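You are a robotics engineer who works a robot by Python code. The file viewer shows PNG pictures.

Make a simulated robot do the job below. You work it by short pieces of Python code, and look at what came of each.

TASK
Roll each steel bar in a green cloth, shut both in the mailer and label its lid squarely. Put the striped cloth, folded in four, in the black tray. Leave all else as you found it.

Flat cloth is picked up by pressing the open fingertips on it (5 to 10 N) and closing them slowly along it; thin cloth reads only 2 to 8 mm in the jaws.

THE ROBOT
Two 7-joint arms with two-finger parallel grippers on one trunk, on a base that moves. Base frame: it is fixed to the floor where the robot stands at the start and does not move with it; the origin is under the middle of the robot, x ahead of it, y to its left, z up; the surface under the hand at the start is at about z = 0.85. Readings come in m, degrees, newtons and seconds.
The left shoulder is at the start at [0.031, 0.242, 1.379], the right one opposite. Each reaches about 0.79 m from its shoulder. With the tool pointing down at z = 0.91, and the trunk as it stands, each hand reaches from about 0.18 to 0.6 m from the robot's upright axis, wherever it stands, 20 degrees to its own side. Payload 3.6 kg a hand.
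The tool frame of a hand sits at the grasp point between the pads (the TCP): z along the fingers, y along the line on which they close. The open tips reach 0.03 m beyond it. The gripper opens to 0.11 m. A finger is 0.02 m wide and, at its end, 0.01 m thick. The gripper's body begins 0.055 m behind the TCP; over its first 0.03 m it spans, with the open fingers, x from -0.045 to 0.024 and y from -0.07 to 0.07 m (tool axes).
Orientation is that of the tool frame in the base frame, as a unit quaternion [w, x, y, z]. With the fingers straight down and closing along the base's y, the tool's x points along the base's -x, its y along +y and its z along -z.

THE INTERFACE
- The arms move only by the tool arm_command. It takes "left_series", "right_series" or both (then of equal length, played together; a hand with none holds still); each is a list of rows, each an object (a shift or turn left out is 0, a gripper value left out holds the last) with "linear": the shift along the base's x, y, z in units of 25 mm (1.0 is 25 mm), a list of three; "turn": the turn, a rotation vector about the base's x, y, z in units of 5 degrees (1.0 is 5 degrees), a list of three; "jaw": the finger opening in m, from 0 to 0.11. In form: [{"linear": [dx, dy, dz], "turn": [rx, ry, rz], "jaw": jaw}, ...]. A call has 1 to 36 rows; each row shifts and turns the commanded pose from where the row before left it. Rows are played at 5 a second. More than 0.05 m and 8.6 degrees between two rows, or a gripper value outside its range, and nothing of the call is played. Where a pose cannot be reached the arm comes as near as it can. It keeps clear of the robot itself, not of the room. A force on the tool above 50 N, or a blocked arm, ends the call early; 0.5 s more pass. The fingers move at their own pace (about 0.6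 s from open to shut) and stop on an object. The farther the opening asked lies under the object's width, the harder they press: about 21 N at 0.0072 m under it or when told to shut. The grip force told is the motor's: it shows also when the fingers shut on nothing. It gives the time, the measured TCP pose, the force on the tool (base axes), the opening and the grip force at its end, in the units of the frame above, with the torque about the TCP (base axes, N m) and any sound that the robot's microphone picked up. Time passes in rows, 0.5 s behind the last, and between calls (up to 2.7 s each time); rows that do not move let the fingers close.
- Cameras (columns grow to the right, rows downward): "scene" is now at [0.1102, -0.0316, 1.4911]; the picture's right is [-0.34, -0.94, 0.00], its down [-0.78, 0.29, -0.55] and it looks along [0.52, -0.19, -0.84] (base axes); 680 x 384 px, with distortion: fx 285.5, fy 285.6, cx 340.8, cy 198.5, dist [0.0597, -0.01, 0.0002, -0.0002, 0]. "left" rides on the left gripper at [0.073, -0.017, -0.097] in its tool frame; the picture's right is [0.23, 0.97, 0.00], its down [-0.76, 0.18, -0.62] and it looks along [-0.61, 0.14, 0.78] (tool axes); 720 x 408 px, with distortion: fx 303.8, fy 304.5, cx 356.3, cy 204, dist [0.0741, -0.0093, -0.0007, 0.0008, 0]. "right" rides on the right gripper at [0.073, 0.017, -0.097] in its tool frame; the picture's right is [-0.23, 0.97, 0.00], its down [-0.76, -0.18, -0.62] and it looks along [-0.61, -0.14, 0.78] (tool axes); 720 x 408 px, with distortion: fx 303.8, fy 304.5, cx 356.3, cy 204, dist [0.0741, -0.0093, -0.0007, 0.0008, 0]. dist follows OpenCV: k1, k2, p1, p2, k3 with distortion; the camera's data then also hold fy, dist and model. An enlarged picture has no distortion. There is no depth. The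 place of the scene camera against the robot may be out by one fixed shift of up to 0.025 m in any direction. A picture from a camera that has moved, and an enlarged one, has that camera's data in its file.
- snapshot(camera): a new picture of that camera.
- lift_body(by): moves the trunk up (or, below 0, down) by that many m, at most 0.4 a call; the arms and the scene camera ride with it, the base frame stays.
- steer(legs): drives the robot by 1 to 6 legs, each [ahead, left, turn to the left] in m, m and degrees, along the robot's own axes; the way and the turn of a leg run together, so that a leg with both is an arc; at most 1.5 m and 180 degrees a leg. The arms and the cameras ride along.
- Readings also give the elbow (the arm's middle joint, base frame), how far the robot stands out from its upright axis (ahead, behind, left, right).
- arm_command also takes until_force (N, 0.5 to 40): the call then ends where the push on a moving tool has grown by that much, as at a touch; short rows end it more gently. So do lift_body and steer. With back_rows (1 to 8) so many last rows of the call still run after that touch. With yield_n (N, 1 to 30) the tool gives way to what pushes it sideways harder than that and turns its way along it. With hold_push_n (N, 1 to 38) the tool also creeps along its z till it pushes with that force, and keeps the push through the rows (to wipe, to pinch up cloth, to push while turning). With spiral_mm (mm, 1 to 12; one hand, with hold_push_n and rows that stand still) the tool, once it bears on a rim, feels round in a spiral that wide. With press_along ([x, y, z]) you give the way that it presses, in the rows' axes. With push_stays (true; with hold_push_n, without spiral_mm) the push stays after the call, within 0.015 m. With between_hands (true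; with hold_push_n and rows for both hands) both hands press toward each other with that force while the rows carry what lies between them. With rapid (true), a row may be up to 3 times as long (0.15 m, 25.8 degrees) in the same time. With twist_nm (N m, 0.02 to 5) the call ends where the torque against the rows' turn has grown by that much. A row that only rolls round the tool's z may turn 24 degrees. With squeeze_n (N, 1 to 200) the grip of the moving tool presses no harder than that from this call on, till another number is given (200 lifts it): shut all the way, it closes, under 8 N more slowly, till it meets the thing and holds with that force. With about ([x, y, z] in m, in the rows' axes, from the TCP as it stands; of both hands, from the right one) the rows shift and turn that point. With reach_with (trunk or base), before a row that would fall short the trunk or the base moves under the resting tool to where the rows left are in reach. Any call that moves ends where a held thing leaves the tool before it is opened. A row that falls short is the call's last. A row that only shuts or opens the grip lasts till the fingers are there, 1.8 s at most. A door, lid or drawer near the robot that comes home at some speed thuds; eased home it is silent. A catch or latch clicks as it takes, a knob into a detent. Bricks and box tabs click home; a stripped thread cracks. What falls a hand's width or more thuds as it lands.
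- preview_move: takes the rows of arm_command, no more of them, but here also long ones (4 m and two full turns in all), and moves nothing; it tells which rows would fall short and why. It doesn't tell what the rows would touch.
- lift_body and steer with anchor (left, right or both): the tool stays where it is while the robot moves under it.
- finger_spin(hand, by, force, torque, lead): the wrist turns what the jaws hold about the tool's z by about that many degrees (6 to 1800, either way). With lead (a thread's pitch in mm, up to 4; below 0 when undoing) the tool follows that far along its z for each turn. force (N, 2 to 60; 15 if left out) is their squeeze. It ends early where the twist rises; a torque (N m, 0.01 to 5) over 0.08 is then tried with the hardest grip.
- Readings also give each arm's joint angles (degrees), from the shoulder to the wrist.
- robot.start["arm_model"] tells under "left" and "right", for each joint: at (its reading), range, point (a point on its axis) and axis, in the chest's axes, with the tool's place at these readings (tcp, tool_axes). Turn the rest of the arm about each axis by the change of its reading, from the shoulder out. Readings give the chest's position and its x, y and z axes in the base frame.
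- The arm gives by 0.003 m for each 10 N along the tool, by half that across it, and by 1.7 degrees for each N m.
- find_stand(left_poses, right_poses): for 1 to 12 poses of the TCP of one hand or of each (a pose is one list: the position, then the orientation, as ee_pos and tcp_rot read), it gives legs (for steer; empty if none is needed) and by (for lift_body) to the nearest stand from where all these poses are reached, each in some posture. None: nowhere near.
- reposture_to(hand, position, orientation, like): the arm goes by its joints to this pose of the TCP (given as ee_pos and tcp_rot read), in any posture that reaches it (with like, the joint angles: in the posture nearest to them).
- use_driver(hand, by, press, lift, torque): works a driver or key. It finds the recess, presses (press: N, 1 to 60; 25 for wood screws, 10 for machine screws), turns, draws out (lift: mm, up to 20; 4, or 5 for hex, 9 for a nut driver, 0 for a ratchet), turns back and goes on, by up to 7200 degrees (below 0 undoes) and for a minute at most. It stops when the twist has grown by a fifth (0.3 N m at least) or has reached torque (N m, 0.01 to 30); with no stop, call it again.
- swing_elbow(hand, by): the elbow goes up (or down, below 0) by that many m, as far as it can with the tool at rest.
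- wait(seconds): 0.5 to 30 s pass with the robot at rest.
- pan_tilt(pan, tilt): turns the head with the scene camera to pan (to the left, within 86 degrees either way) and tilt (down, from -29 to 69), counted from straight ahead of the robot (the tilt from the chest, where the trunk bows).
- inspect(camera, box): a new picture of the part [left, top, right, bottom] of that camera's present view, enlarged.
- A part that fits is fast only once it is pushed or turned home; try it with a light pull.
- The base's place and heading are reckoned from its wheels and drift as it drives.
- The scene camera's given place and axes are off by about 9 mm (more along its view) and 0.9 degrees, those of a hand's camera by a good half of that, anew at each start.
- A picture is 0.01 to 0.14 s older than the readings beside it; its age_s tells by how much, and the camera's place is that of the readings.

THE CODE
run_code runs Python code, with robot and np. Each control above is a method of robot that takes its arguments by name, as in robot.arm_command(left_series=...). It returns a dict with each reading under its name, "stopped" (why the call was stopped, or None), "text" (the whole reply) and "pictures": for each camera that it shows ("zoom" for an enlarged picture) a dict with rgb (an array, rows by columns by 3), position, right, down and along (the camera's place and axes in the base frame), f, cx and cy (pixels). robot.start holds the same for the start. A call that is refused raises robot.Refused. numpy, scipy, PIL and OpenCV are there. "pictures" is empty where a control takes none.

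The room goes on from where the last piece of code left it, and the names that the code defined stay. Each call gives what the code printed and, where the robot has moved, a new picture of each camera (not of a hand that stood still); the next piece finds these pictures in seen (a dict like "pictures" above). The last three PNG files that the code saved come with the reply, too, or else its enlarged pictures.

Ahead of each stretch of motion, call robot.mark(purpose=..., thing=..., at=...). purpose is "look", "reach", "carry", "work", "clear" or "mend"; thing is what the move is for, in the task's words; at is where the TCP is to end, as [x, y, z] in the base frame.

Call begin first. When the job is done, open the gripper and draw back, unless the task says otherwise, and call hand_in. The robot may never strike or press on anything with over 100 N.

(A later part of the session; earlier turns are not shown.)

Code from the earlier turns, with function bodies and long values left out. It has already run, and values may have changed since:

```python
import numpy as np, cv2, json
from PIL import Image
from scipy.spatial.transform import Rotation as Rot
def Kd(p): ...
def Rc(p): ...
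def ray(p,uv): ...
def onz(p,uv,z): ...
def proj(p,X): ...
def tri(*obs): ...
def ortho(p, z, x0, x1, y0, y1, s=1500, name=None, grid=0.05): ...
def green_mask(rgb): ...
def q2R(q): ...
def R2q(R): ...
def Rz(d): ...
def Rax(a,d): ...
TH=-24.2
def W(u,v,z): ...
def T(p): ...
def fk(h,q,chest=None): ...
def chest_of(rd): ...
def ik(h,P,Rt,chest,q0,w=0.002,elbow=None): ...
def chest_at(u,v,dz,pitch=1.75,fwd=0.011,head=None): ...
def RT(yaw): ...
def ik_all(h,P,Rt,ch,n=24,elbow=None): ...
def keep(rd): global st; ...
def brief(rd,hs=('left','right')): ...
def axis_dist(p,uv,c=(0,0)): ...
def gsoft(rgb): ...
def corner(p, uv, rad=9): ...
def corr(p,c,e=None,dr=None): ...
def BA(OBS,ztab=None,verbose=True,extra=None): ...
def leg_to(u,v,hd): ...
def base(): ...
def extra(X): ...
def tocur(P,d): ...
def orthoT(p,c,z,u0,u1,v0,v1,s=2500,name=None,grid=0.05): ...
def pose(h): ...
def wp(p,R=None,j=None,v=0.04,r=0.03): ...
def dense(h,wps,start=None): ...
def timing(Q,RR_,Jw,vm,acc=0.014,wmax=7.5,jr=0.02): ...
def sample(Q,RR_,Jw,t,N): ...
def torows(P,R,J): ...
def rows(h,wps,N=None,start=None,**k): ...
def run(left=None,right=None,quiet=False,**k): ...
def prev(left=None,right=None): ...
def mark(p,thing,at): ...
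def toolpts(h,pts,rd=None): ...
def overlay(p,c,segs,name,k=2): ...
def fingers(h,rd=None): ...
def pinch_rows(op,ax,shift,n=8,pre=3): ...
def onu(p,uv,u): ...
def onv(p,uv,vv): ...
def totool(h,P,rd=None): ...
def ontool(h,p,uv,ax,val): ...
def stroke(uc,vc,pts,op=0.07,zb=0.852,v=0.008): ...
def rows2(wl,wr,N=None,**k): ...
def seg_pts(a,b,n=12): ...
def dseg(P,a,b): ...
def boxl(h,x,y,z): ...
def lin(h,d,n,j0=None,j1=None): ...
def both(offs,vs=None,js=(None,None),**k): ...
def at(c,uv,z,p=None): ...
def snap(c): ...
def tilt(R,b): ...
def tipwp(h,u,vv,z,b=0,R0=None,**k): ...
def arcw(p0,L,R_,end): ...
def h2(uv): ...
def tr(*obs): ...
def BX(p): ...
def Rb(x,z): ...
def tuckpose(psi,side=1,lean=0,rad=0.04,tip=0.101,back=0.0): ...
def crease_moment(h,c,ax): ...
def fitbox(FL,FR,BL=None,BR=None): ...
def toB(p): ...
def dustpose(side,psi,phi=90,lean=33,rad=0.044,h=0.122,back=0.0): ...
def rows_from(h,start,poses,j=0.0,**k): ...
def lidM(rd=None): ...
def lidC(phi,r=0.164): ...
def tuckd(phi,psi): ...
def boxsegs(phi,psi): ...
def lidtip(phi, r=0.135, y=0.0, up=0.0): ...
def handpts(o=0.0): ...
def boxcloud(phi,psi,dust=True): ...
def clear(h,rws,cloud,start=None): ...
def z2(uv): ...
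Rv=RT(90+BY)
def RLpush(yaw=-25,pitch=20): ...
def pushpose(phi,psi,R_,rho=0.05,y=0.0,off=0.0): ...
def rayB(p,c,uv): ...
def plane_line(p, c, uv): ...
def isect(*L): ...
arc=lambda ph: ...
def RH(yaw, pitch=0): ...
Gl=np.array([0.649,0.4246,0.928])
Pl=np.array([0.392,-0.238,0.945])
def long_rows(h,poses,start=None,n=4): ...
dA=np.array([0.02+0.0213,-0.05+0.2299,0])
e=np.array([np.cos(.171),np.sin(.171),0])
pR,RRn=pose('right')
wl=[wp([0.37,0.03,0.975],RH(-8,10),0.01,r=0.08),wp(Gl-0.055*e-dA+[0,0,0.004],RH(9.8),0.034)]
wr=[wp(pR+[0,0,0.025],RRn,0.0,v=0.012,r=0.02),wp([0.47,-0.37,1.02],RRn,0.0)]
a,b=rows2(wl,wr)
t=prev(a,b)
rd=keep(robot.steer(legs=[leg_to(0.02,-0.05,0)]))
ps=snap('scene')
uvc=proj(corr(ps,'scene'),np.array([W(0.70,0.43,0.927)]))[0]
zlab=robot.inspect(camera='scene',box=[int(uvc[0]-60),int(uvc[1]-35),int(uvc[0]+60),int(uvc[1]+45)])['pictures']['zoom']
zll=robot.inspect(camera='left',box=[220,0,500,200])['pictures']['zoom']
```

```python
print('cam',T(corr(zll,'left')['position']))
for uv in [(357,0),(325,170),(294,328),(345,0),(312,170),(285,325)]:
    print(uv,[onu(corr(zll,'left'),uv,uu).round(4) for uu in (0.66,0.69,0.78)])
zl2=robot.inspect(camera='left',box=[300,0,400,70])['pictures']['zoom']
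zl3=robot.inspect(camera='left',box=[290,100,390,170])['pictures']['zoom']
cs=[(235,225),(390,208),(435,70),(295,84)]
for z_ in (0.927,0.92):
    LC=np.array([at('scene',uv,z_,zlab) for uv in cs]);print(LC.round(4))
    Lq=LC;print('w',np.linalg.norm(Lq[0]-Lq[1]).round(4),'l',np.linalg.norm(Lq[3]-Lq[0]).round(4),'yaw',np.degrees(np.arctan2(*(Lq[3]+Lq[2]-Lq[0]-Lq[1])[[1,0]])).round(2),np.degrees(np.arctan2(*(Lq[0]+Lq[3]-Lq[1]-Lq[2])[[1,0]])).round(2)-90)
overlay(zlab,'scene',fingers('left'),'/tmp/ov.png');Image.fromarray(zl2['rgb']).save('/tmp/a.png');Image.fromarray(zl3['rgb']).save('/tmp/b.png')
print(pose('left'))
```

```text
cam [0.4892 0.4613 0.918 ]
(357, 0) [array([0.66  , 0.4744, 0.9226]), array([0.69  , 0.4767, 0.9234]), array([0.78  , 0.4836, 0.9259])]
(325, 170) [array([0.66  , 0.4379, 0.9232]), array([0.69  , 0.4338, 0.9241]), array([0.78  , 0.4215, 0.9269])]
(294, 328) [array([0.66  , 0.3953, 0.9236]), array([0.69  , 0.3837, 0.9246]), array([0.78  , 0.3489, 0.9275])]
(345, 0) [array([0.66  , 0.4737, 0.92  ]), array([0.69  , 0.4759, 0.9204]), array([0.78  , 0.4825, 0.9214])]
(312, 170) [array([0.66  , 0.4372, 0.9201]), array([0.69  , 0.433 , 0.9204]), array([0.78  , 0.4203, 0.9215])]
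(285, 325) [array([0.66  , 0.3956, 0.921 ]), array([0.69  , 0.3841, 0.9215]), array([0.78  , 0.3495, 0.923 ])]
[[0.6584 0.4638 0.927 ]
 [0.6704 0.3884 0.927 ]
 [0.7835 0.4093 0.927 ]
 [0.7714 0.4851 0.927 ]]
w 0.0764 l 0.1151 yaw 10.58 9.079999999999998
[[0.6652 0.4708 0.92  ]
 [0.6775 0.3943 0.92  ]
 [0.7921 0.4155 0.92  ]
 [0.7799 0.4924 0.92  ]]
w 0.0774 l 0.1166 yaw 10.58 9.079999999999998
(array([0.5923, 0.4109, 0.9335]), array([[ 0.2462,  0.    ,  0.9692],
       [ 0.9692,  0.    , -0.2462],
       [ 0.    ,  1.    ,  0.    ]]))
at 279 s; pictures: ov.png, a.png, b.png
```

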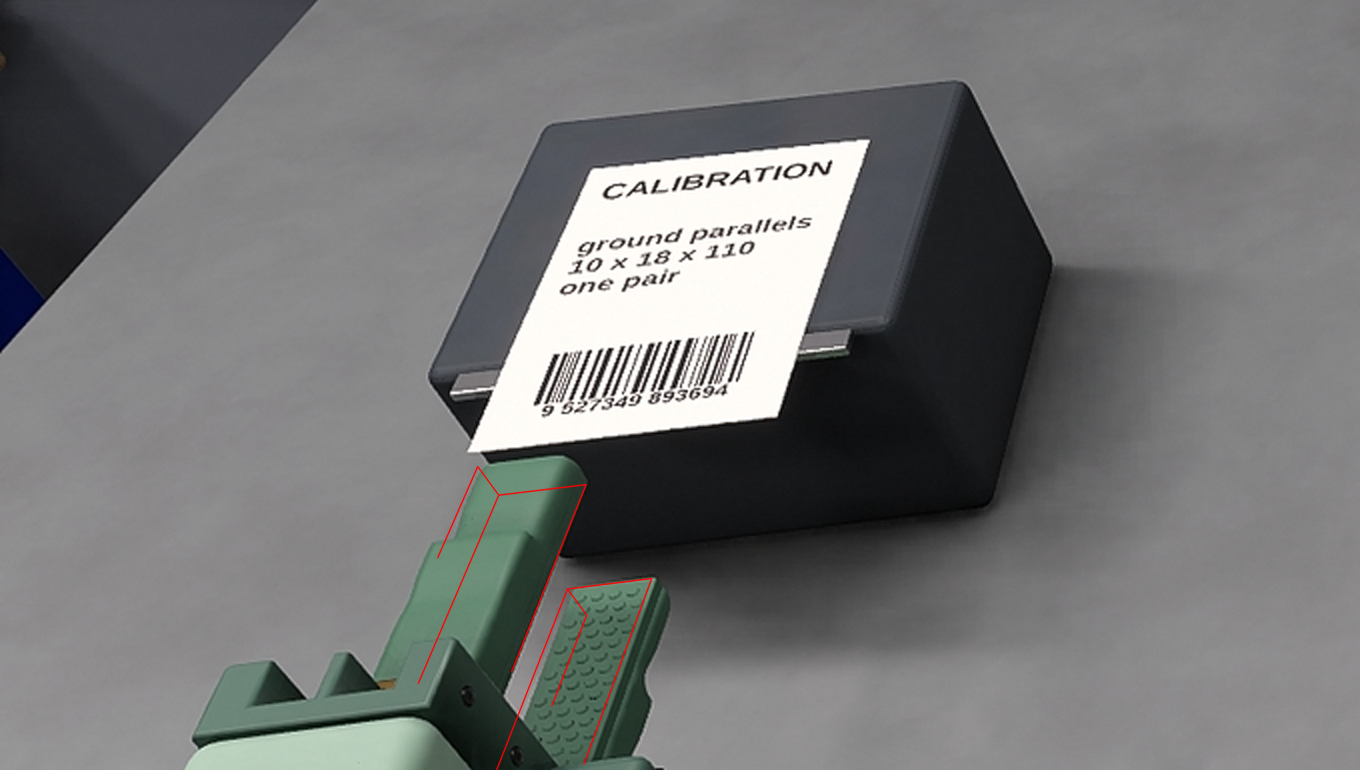

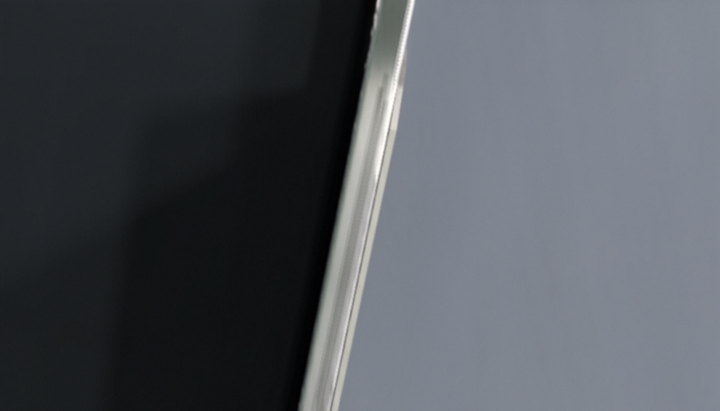

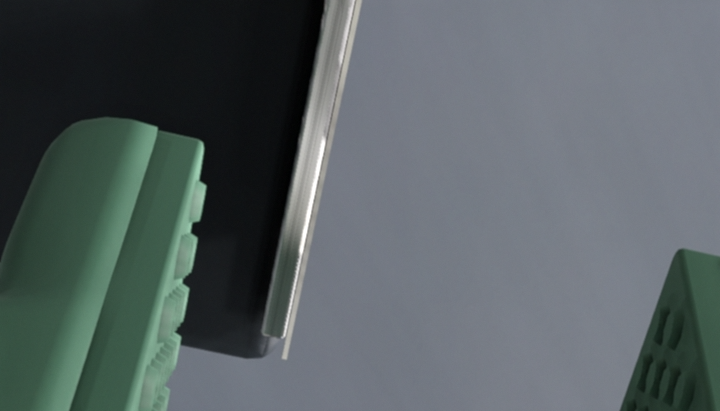

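```python
Gl=np.array([0.6552,0.4268,0.9232]);Rg=RH(9.8)
a=rows('left',[wp(Gl-0.032*e,Rg,0.026,v=0.02,r=0.01),wp(Gl,Rg,0.012,v=0.015)]);t=prev(a)
if 'every row' in t:
    mark('reach','label',Gl)
    rd=run(a)
    zlab=robot.inspect(camera='scene',box=[int(uvc[0]-60),int(uvc[1]-35),int(uvc[0]+60),int(uvc[1]+45)])['pictures']['zoom']
    zll=robot.inspect(camera='left',box=[270,70,440,220])['pictures']['zoom']
```

```text
preview 5 rows: every row is in reach
t 280.6 stopped None
left T [0.656  0.4274 0.9213] F [0.9 0.5 1. ] open 0.0121 grip 0.1 q [54.8, 27.6, -119.5, 18.1, -46.5, -54.7, 111.3] el [0.273 0.307 1.118]
  | left joints allow a turn about the tool's z of: [290.0, -60.0]
at 281 s; pictures: scene, left, 382_zoom.png, 383_zoom.png
```

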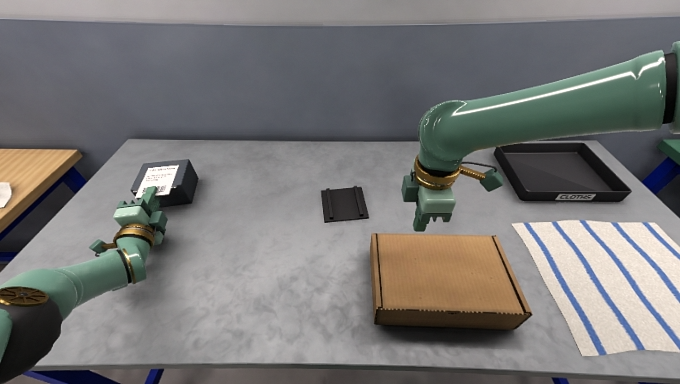

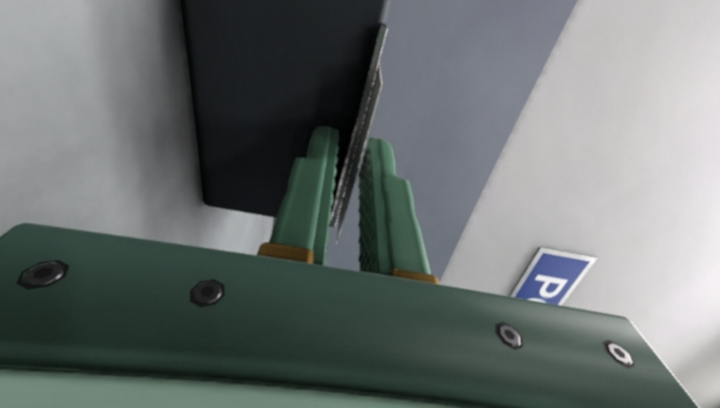

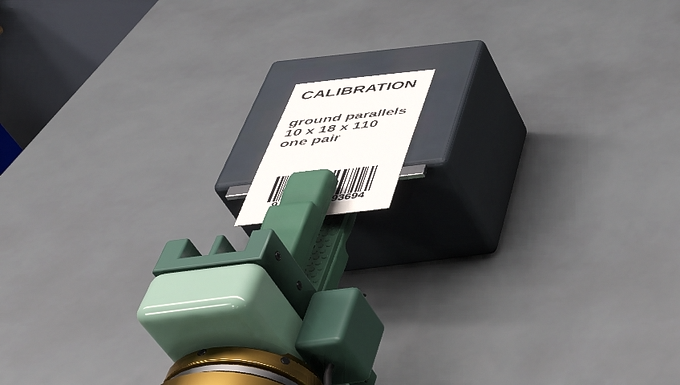

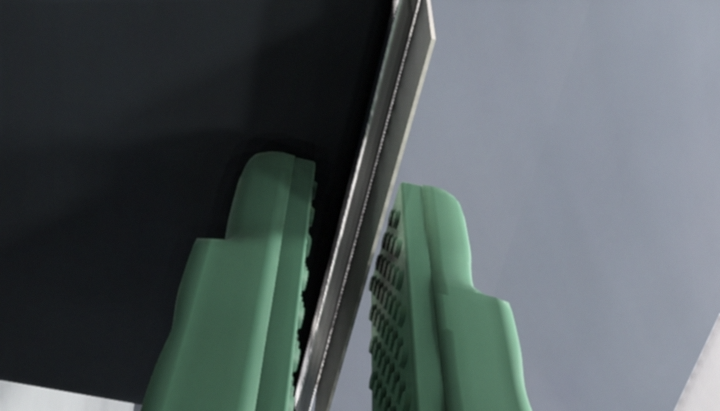

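```python
a=lin('left',[0,0,0.0022],2,0.012,0.004)+[dict(linear=[0,0,0],jaw=0.0)]*2
rd=run(a,squeeze_n=200)
zlab0=robot.inspect(camera='scene',box=[int(uvc[0]-60),int(uvc[1]-35),int(uvc[0]+60),int(uvc[1]+45)])['pictures']['zoom']
mark('carry','label',Gl-0.05*e+[0,0,0.02])
a=lin('left',-0.012*e+[0,0,0.0015],3)+lin('left',-0.03*e+[0,0,0.012],4)
rd=run(a,until_force=12)
zlab=robot.inspect(camera='scene',box=[int(uvc[0]-70),int(uvc[1]-35),int(uvc[0]+50),int(uvc[1]+45)])['pictures']['zoom']
zll=robot.inspect(camera='left',box=[240,0,480,220])['pictures']['zoom']
```

```text
t 282.0 stopped None
left T [0.6556 0.4271 0.925 ] F [ 1.3 -0.6  2.4] open 0.0004 grip 21.1 q [55.7, 29.3, -118.8, 21.7, -45.7, -55.7, 109.3] el [0.274 0.32  1.125]
  | left joints allow a turn about the tool's z of: [280.0, -60.0]
t 284.4 stopped None
left T [0.6125 0.4192 0.9384] F [-0.4  0.2  0.2] open 0.0004 grip 21.3 q [60.5, 45.0, -116.6, 54.8, -37.2, -66.5, 93.8] el [0.251 0.392 1.17 ]
  | left joints allow a turn about the tool's z of: [280.0, -80.0]
at 284 s; pictures: scene, left, 386_zoom.png, 388_zoom.png, 389_zoom.png
```

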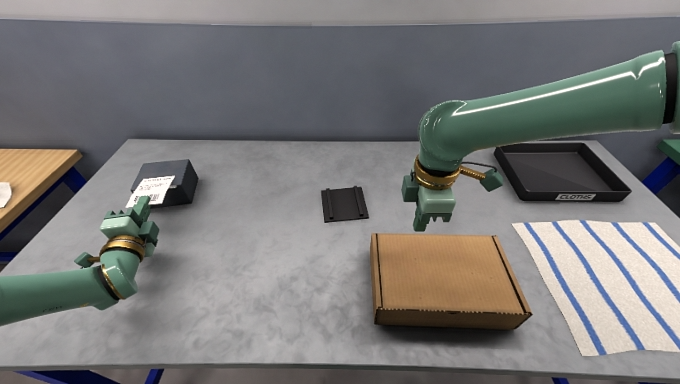

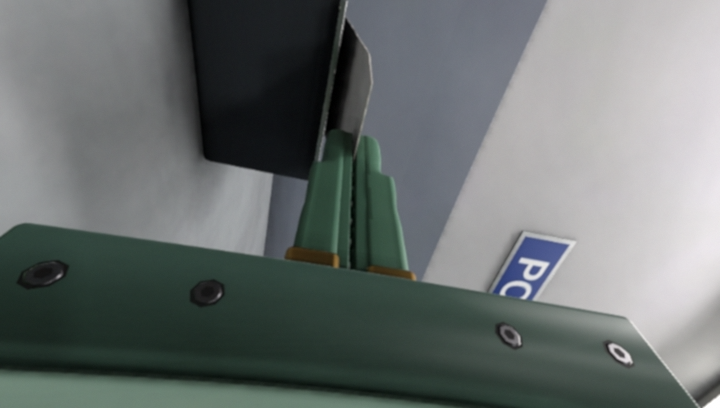

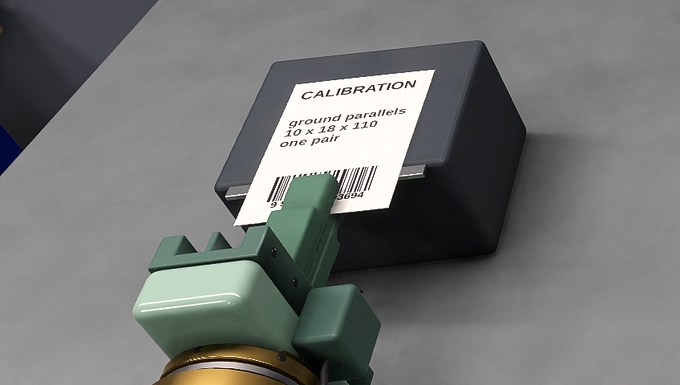

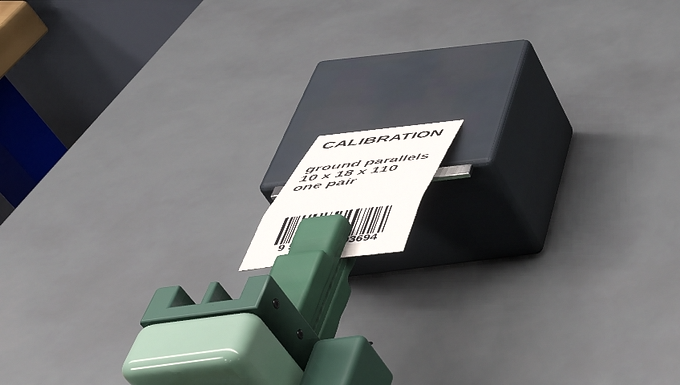

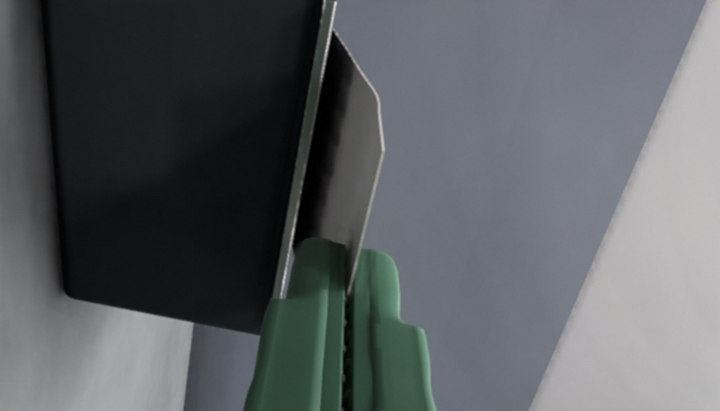

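```python
dB=np.array([-0.02,-0.26,0])-np.r_[base()[0],0]
pL,RLn=pose('left')
wl=[wp(pL-0.025*e+[0,0,0.05],RLn,0.0,v=0.025,r=0.035),wp(np.array([0.385,-0.24,1.01])-dB,RH(-1.2,0),0.0,v=0.035)]
a=rows('left',wl);t=prev(a)
if 'every row' in t:
    mark('carry','label',wl[-1]['p'])
    rd=run(a)
    ps=snap('scene');uvc=proj(corr(ps,'scene'),toolpts('left',[(0,0,0.06)]))[0]
    zlab=robot.inspect(camera='scene',box=[int(uvc[0]-70),int(uvc[1]-40),int(uvc[0]+70),int(uvc[1]+40)])['pictures']['zoom']
    zll=robot.inspect(camera='left',box=[200,0,480,220])['pictures']['zoom']
```

```text
preview 18 rows: every row is in reach
t 288.9 stopped None
left T [ 0.4235 -0.036   1.0087] F [0.5 0.  0.2] open 0.0004 grip 21.0 q [45.3, 16.5, -102.9, 105.1, -10.2, -120.2, 50.0] el [0.255 0.249 1.077]
  | left joints allow a turn about the tool's z of: [290.0, -170.0]
at 289 s; pictures: scene, left, 394_zoom.png, 395_zoom.png
```

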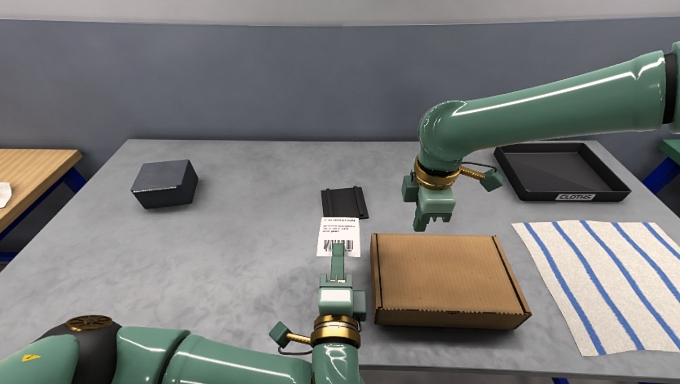

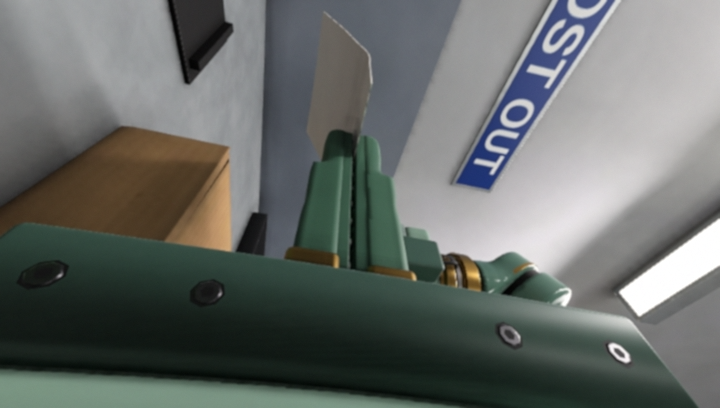

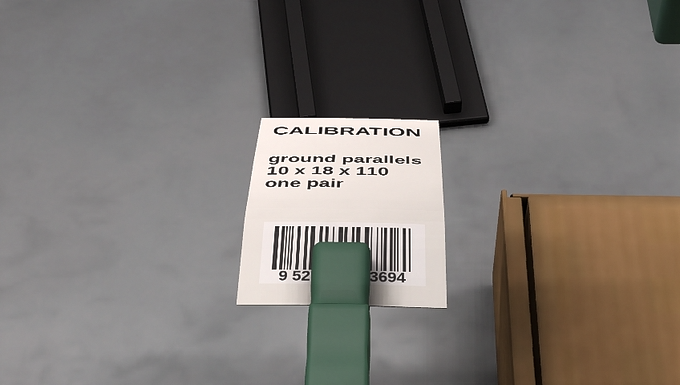

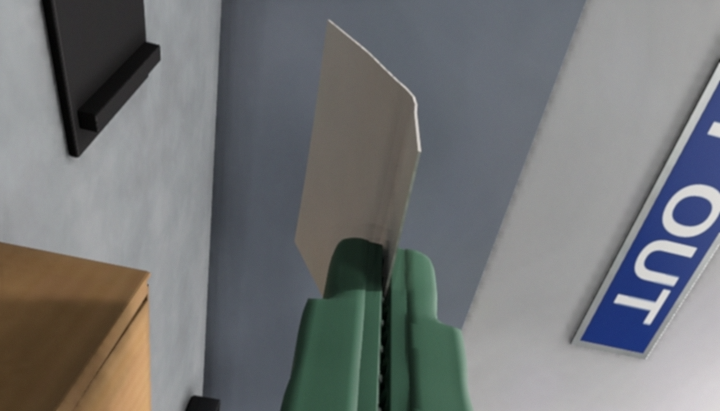

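```python
for nm,a_,b_ in [('near L',(237,304),(420,151)),('far L',(261,118),(329,20)),('far R',(439,121),(295,241))]:
    X,res=tri((corr(zlab,'scene'),a_),(corr(zll,'left'),b_));print(nm,(T(X)-pose('left')[0]).round(4),res)
mark('carry','label',[0.385,-0.24,1.01])
rd=keep(robot.steer(legs=[leg_to(-0.02,-0.26,0)]));brief(rd,['left','right']);print(base())
zs=robot.inspect(camera='scene',box=[230,190,450,330])['pictures']['zoom']
ps=snap('scene');uvc=proj(corr(ps,'scene'),toolpts('left',[(0,0,0.06)]))[0]
zlab=robot.inspect(camera='scene',box=[int(uvc[0]-70),int(uvc[1]-40),int(uvc[0]+70),int(uvc[1]+40)])['pictures']['zoom']
zr=robot.inspect(camera='right',box=[200,0,600,300])['pictures']['zoom']
```

```text
near L [ 0.0122  0.0376 -0.0016] [0.0005 0.0005]
far L [ 0.1221  0.0355 -0.0267] [0.0003 0.0003]
far R [ 0.1206 -0.0414 -0.0272] [0.0002 0.0002]
t 290.9 stopped None
left T [ 0.389  -0.237   1.0087] F [1.1 0.5 0.3] open 0.0004 grip 21.1 q [45.3, 16.5, -102.8, 105.1, -10.2, -120.3, 50.0] el [0.222 0.045 1.073]
right T [ 0.4739 -0.3948  1.0195] F [0.6 0.2 0.6] open 0.0 grip 16.0 q [103.5, 23.0, -124.1, 87.7, 121.9, -71.7, -10.7] el [ 0.319 -0.598  1.345]
(array([-0.0196, -0.2566]), 0.0)
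at 291 s; pictures: scene, right, left, 398_zoom.png, 400_zoom.png, 401_zoom.png
```

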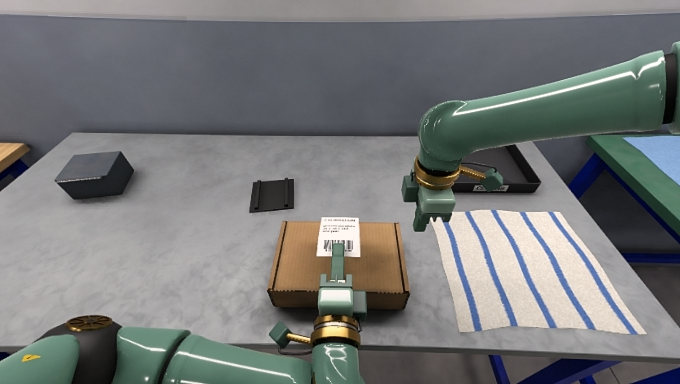

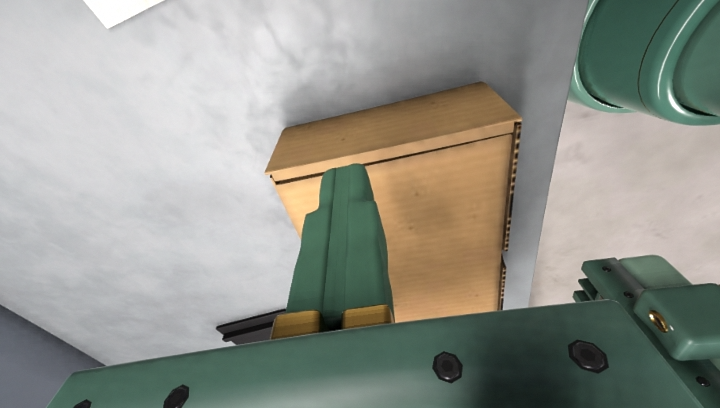

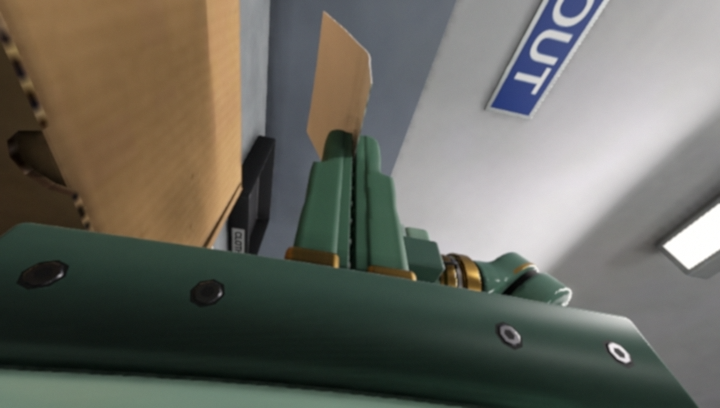

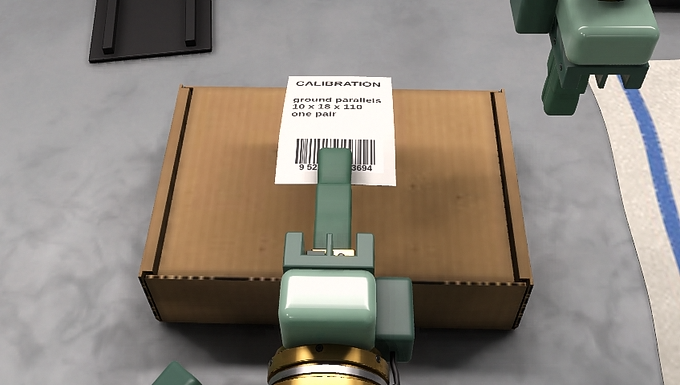

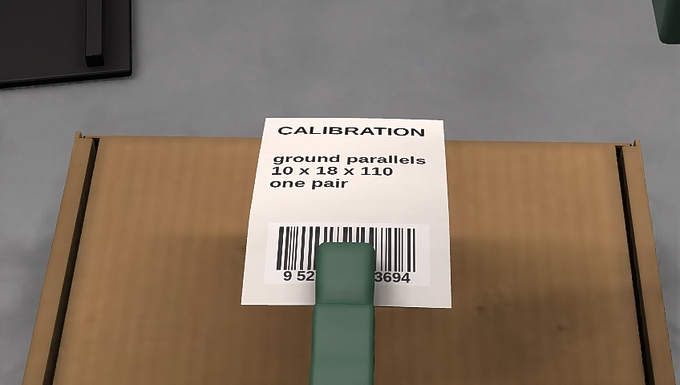

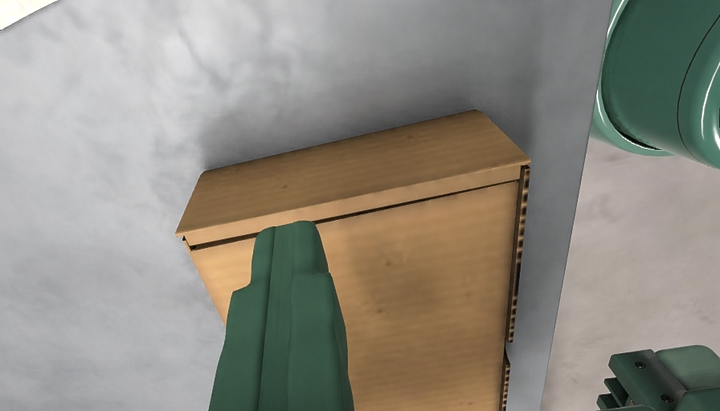

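```python
FL=at('scene',(138,276),.926,zs);FR=at('scene',(535,284),.926,zs);BL_=at('scene',(180,86),.926,zs);BR_=at('scene',(503,91),.926,zs)
x_,e_=fitbox(FL,FR,BL_,BR_);print(FL,FR,BL_,BR_,x_,e_)
print('right cam', at('right',(529,162),.926,zr),at('right',(176,234),.926,zr))
ang=lambda a,b: np.degrees(np.arctan2((a-b)[1],(a-b)[0]))
h1=at('scene',(100,137),.926,zlab);h2_=at('scene',(614,145),.926,zlab);print('hinge',ang(h1,h2_)-90)
zt=pose('left')[0][2]
n1=at('scene',(241.5,304.5),zt,zlab);n2=at('scene',(451.5,307.5),zt,zlab);f1=at('scene',(265,117.5),zt-.026,zlab);f2=at('scene',(443,120.5),zt-.026,zlab)
print('near',ang(n1,n2)-90,'far',ang(f1,f2)-90,'axis',ang(f1+f2,n1+n2),(n1+n2)/2-pose('left')[0],(f1+f2)/2-pose('left')[0])
print('tool yaw',ang(T(pose('left')[1][:,2]),np.zeros(3)),'tool x z',pose('left')[1][2])
```

```text
[ 0.3792 -0.1035  0.926 ] [ 0.3732 -0.3745  0.926 ] [ 0.548  -0.1079  0.926 ] [ 0.5418 -0.3761  0.926 ] [ 0.5455 -0.2423 -1.2178] 0.001329273433625322
right cam [ 0.371 -0.369  0.926] [ 0.542  -0.3734  0.926 ]
hinge -1.3247094923163445
near -1.056886557745301 far -1.4486003639078717 axis -1.0208324598779515 [ 0.0099 -0.0029  0.    ] [ 0.1204 -0.0049 -0.026 ]
tool yaw -1.162138702625207 tool x z [ 0.0008  1.     -0.0012]
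at 291 s; pictures: none, as the robot has not moved
```

```python
BH=np.array([0.5455,-0.2423,0.926]);BY=-1.22;RBX=Rz(TH+BY)
Rpl=RH(-1.2,15);Ppl=BX([-0.1495,0.002,0.0213]);Rv=RT(90+BY)
pL,RLn=pose('left');pR,RRn=pose('right')
wl=[wp(Ppl+[-0.002,0,0.03],RH(-1.2,10),0.0,v=0.02,r=0.01),wp(Ppl+[0,0,0.004],Rpl,0.0,v=0.01,r=0.002),wp(Ppl,Rpl,0.0,v=0.005)]
wr=[wp(BX([-0.052,-0.08,0.088]),Rv,0.0,r=0.03),wp(BX([-0.046,-0.005,0.06]),Rv,0.0,r=0.015),wp(BX([-0.046,0,0.042]),Rv,0.0,v=0.012)]
a,b=rows2(wl,wr);t=prev(a,b)
if 'every row' in t:
    mark('carry','label',Ppl)
    rd=run(a,b);print(Ppl)
    zs=robot.inspect(camera='scene',box=[255,200,425,320])['pictures']['zoom']
    zll=robot.inspect(camera='left',box=[200,0,480,220])['pictures']['zoom']
    zr=robot.inspect(camera='right',box=[220,40,540,300])['pictures']['zoom']
```

```text
preview 8 rows: every row is in reach
t 293.0 stopped None
left T [ 0.3957 -0.2398  0.947 ] F [ 0.1 -0.7  0.3] open 0.0004 grip 21.1 q [44.2, 15.9, -101.5, 100.8, -0.8, -111.4, 47.8] el [0.219 0.042 1.072]
right T [ 0.4993 -0.2424  0.9667] F [ 0.  -1.   0.1] open 0.0 grip 16.0 q [89.7, -5.3, -120.0, 53.5, 126.8, -75.8, -11.3] el [ 0.33  -0.444  1.275]
  | left joints allow a turn about the tool's z of: [270.0, -180.0]
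  | right joints allow a turn about the tool's z of: [190.0, -170.0]
[ 0.3961 -0.2371  0.9473]
at 293 s; pictures: scene, right, left, 405_zoom.png, 406_zoom.png, 407_zoom.png
```

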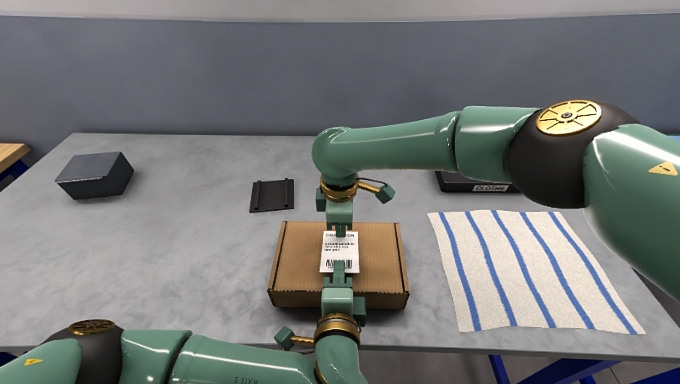

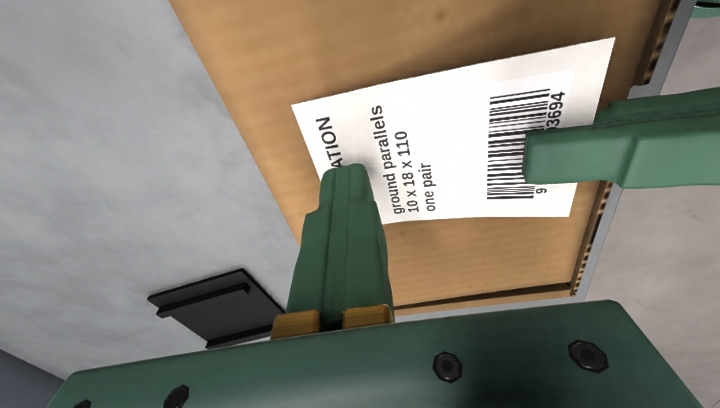

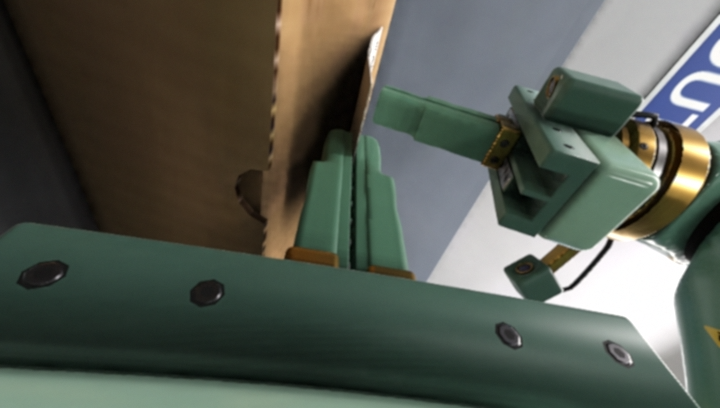

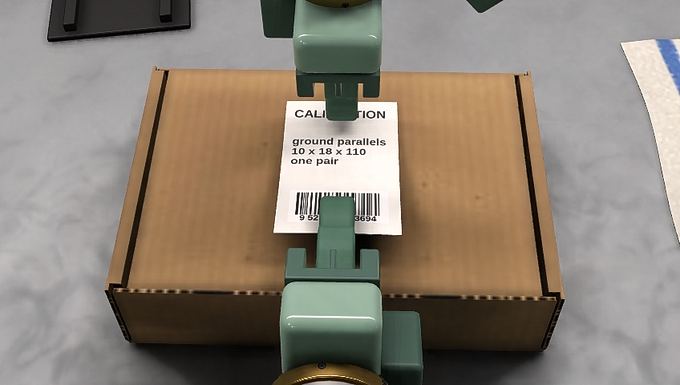

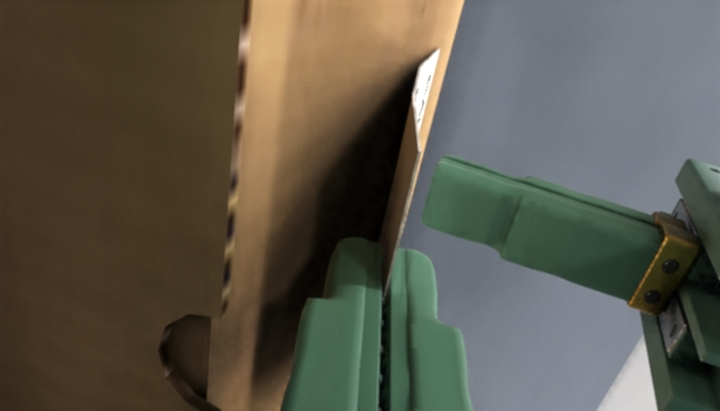

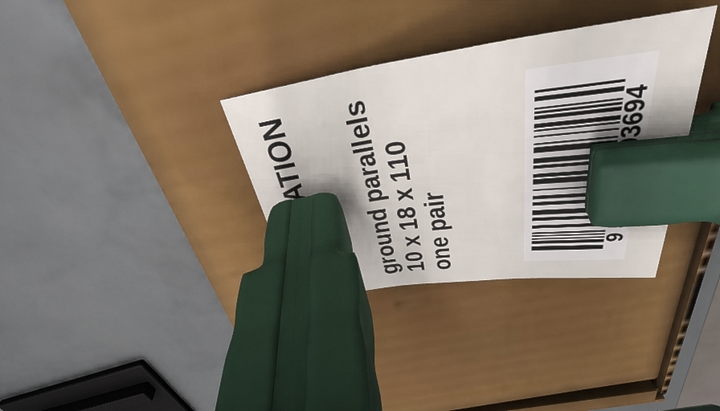

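```python
mark('work','label',BX([-0.046,0,0.029]))
rd=run(None,lin('right',[0,0,-0.009],2)+lin('right',[0,0,-0.008],5),until_force=7)
rd=keep(robot.wait(seconds=0.5));brief(rd,['left','right'])
zll=robot.inspect(camera='left',box=[260,0,440,180])['pictures']['zoom']
zs=robot.inspect(camera='scene',box=[255,200,425,320])['pictures']['zoom']
```

```text
t 294.9 stopped stopped in row 7 (right hand): the force on the tool changed by as much as was asked; the commanded pose now lies on the row's line, as far along as the tool got
right T [ 0.5002 -0.242   0.9552] F [ 0.2 -0.2  0.6] open 0.0 grip 16.7 q [87.9, -5.9, -119.9, 51.5, 125.6, -75.2, -12.1] el [ 0.329 -0.443  1.262]
  | right joints allow a turn about the tool's z of: [190.0, -160.0]
  | stopped in row 7 (right hand): the force on the tool changed by as much as was asked; the commanded pose now lies on the row's line, as far along as the tool got
t 295.4 stopped None
left T [ 0.396  -0.2395  0.9468] F [-0.9 -0.7  0.9] open 0.0004 grip 21.1 q [44.2, 16.0, -101.4, 100.8, -0.8, -111.3, 47.9] el [0.219 0.042 1.072]
right T [ 0.4998 -0.242   0.9552] F [ 1.2 -0.3  1.4] open 0.0 grip 16.5 q [88.0, -5.9, -120.0, 51.9, 125.5, -75.1, -11.9] el [ 0.327 -0.442  1.269]
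at 295 s; pictures: scene, right, 411_zoom.png, 412_zoom.png
```

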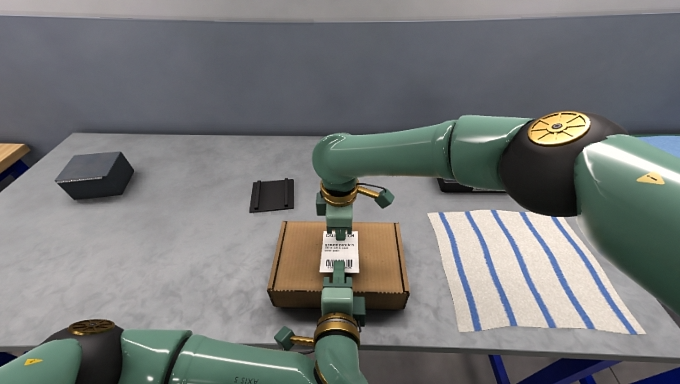

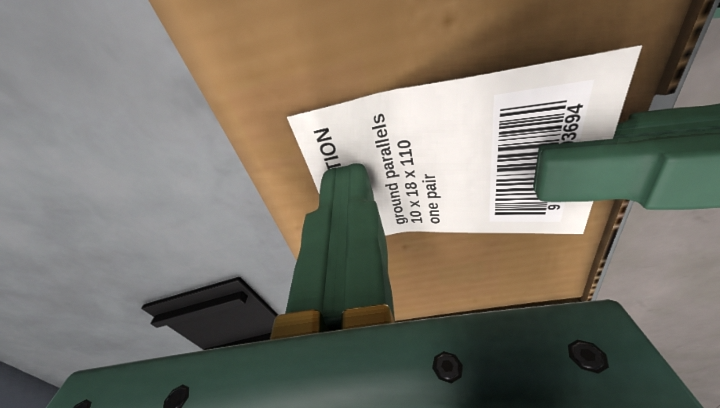

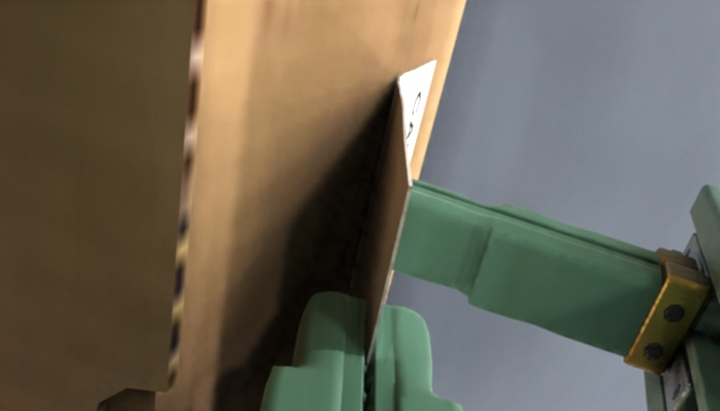

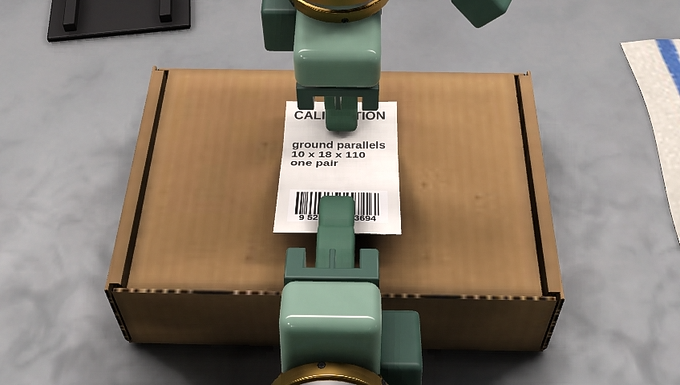

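```python
rd=run(None,[dict(linear=[0,0,0])]*4,hold_push_n=6,push_stays=True)
pL,RLn=pose('left')
a=lin('left',[0,0,0.001],2,0.004,0.007)+lin('left',[-0.028,0,0.004],4)+rows_from('left',(pL*0,RLn),[(np.array([-0.03,0.03,0.03]),RLn)],j=0.007,v=0.02,N=4)
mark('clear','label',pL+[-0.058,0.03,0.035])
rd=run(a);brief(rd,['right'])
zll=robot.inspect(camera='left',box=[240,0,480,220])['pictures']['zoom']
zs=robot.inspect(camera='scene',box=[255,200,425,320])['pictures']['zoom']
zr=robot.inspect(camera='right',box=[260,20,680,300])['pictures']['zoom']
```

```text
t 296.4 stopped None
right T [ 0.4997 -0.2419  0.9551] F [2.3 0.2 5.6] open 0.0 grip 16.5 q [88.0, -5.8, -120.0, 51.9, 125.3, -75.0, -11.9] el [ 0.326 -0.444  1.267]
  | right joints allow a turn about the tool's z of: [190.0, -160.0]
t 299.1 stopped None
left T [ 0.3354 -0.209   0.9795] F [-0.5 -0.4  0. ] open 0.0061 grip 0.1 q [38.6, 23.0, -100.6, 117.3, -2.1, -122.2, 46.0] el [0.188 0.078 1.064]
  | left joints allow a turn about the tool's z of: [150.0, -180.0]
t 299.1 stopped None
right T [ 0.4996 -0.2419  0.955 ] F [ 0.6 -0.7  5.7] open 0.0 grip 17.2 q [87.9, -5.9, -120.0, 51.8, 125.3, -75.0, -11.9] el [ 0.326 -0.444  1.267]
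  | left joints allow a turn about the tool's z of: [150.0, -180.0]
at 299 s; pictures: scene, left, 416_zoom.png, 417_zoom.png, 418_zoom.png
```

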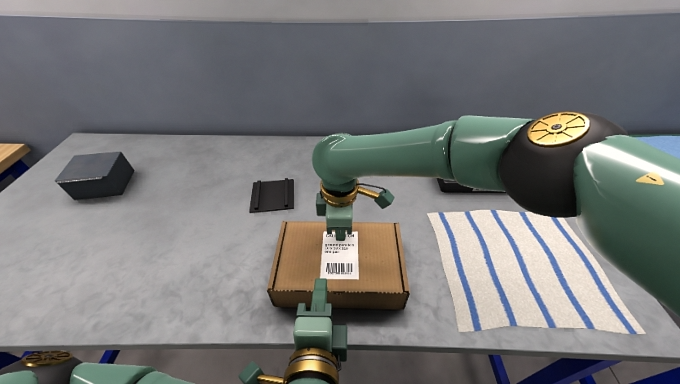

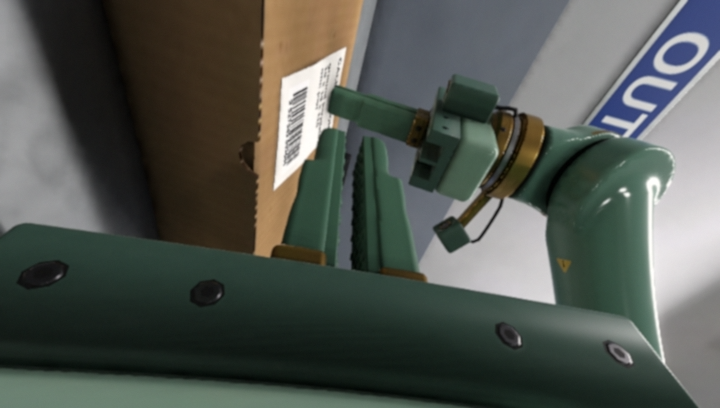

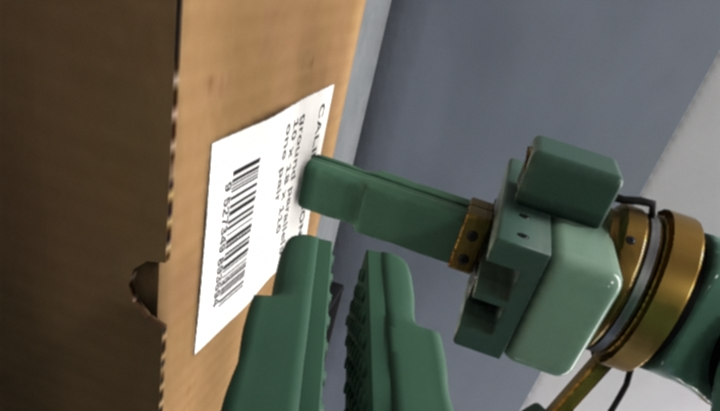

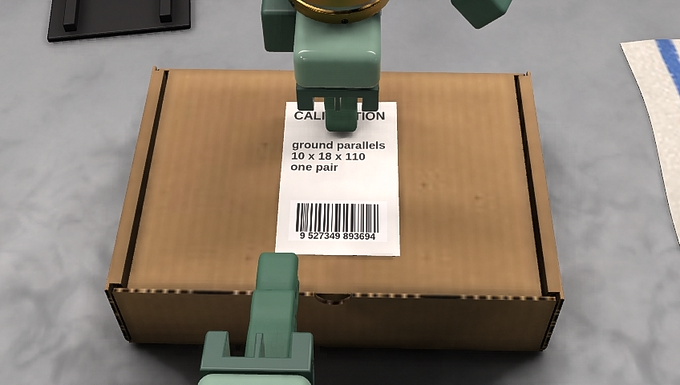

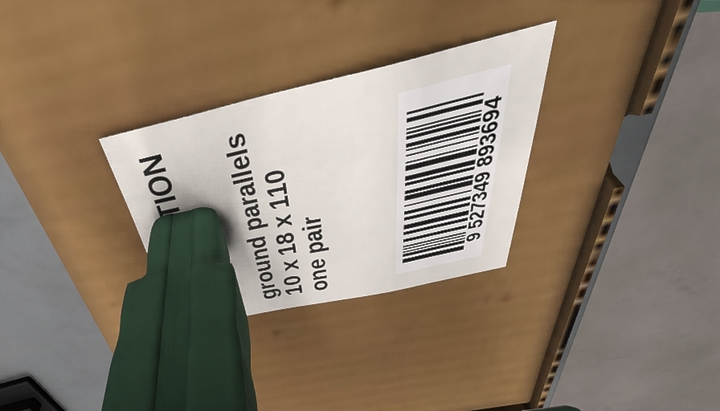

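```python
for x_,zt in ((-0.084,0.0295),(-0.123,0.0285)):
    pR,RRn=pose('right');tg=BX([x_,-0.001,zt])
    mark('work','label',tg)
    b=rows('right',[wp(pR+[-0.004,0,0.011],Rv,0.0,v=0.012,r=0.008),wp(tg+[0.002,0,0.012],Rv,0.0,v=0.02,r=0.008),wp(tg,Rv,0.0,v=0.007)])
    rd=run(None,b,quiet=True)
    rd=run(None,[dict(linear=[0,0,0])]*5,hold_push_n=6)
zs=robot.inspect(camera='scene',box=[255,200,425,320])['pictures']['zoom']
zll=robot.inspect(camera='left',box=[200,20,400,220])['pictures']['zoom']
```

```text
t 301.6 stopped None
right T [ 0.462  -0.2409  0.9543] F [ 0.9 -1.1  6. ] open 0.0 grip 16.3 q [90.8, -2.4, -121.5, 65.7, 121.1, -71.3, -3.1] el [ 0.332 -0.458  1.279]
  | right joints allow a turn about the tool's z of: [190.0, -170.0]
t 304.0 stopped None
right T [ 0.4209 -0.241   0.9532] F [ 2.1 -0.2  3.6] open 0.0 grip 16.4 q [93.3, -0.5, -123.1, 77.6, 116.4, -67.6, 6.0] el [ 0.333 -0.471  1.295]
  | right joints allow a turn about the tool's z of: [180.0, -180.0]
at 304 s; pictures: scene, right, 424_zoom.png, 425_zoom.png
```

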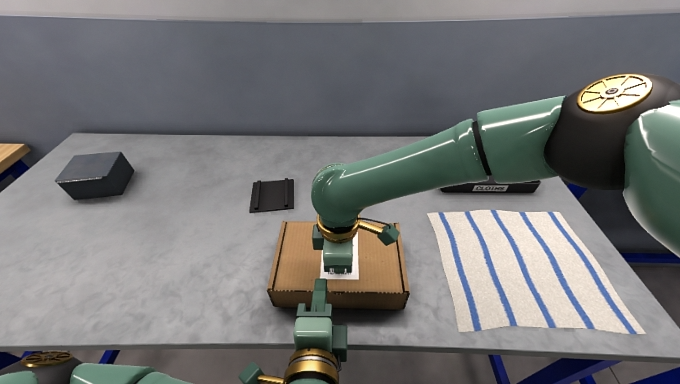

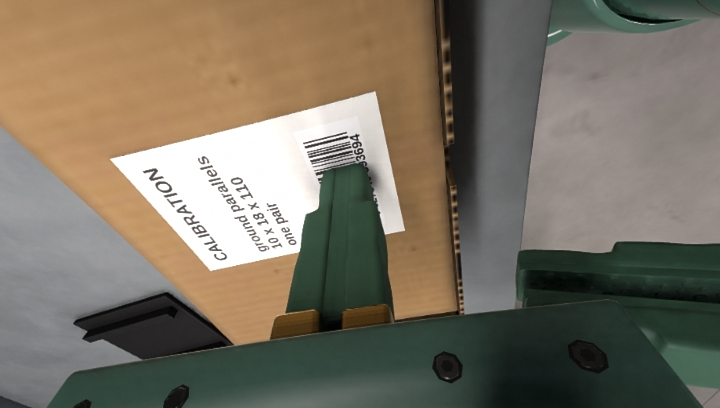

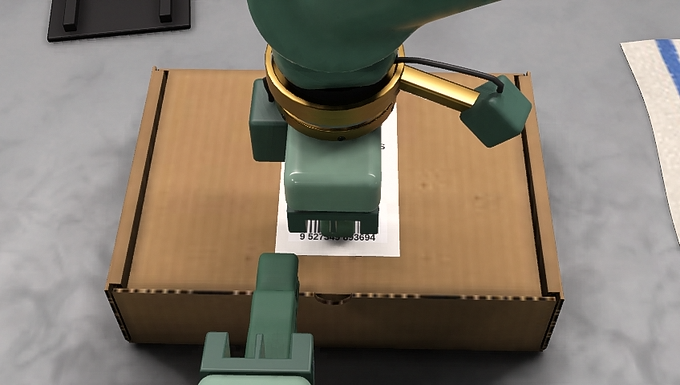

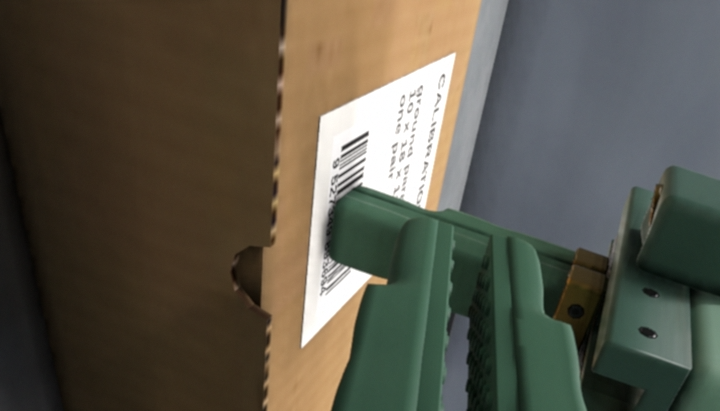

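```python
rd=run(None,[dict(linear=[0,0,0])]*3,hold_push_n=6)
zc=robot.inspect(camera='scene',box=[415,195,665,345])['pictures']['zoom']
orthoT(zc,'scene',0.852,0.25,0.72,-0.95,-0.38,s=1800,name='/tmp/cloth.png',grid=0.05)
```

```text
t 304.8 stopped None
right T [ 0.4209 -0.241   0.9532] F [ 0.7 -0.9  6.5] open 0.0 grip 15.7 q [93.2, -0.5, -123.0, 77.6, 116.4, -67.6, 6.0] el [ 0.333 -0.471  1.295]
  | right joints allow a turn about the tool's z of: [180.0, -180.0]
at 305 s; pictures: scene, cloth.png
```

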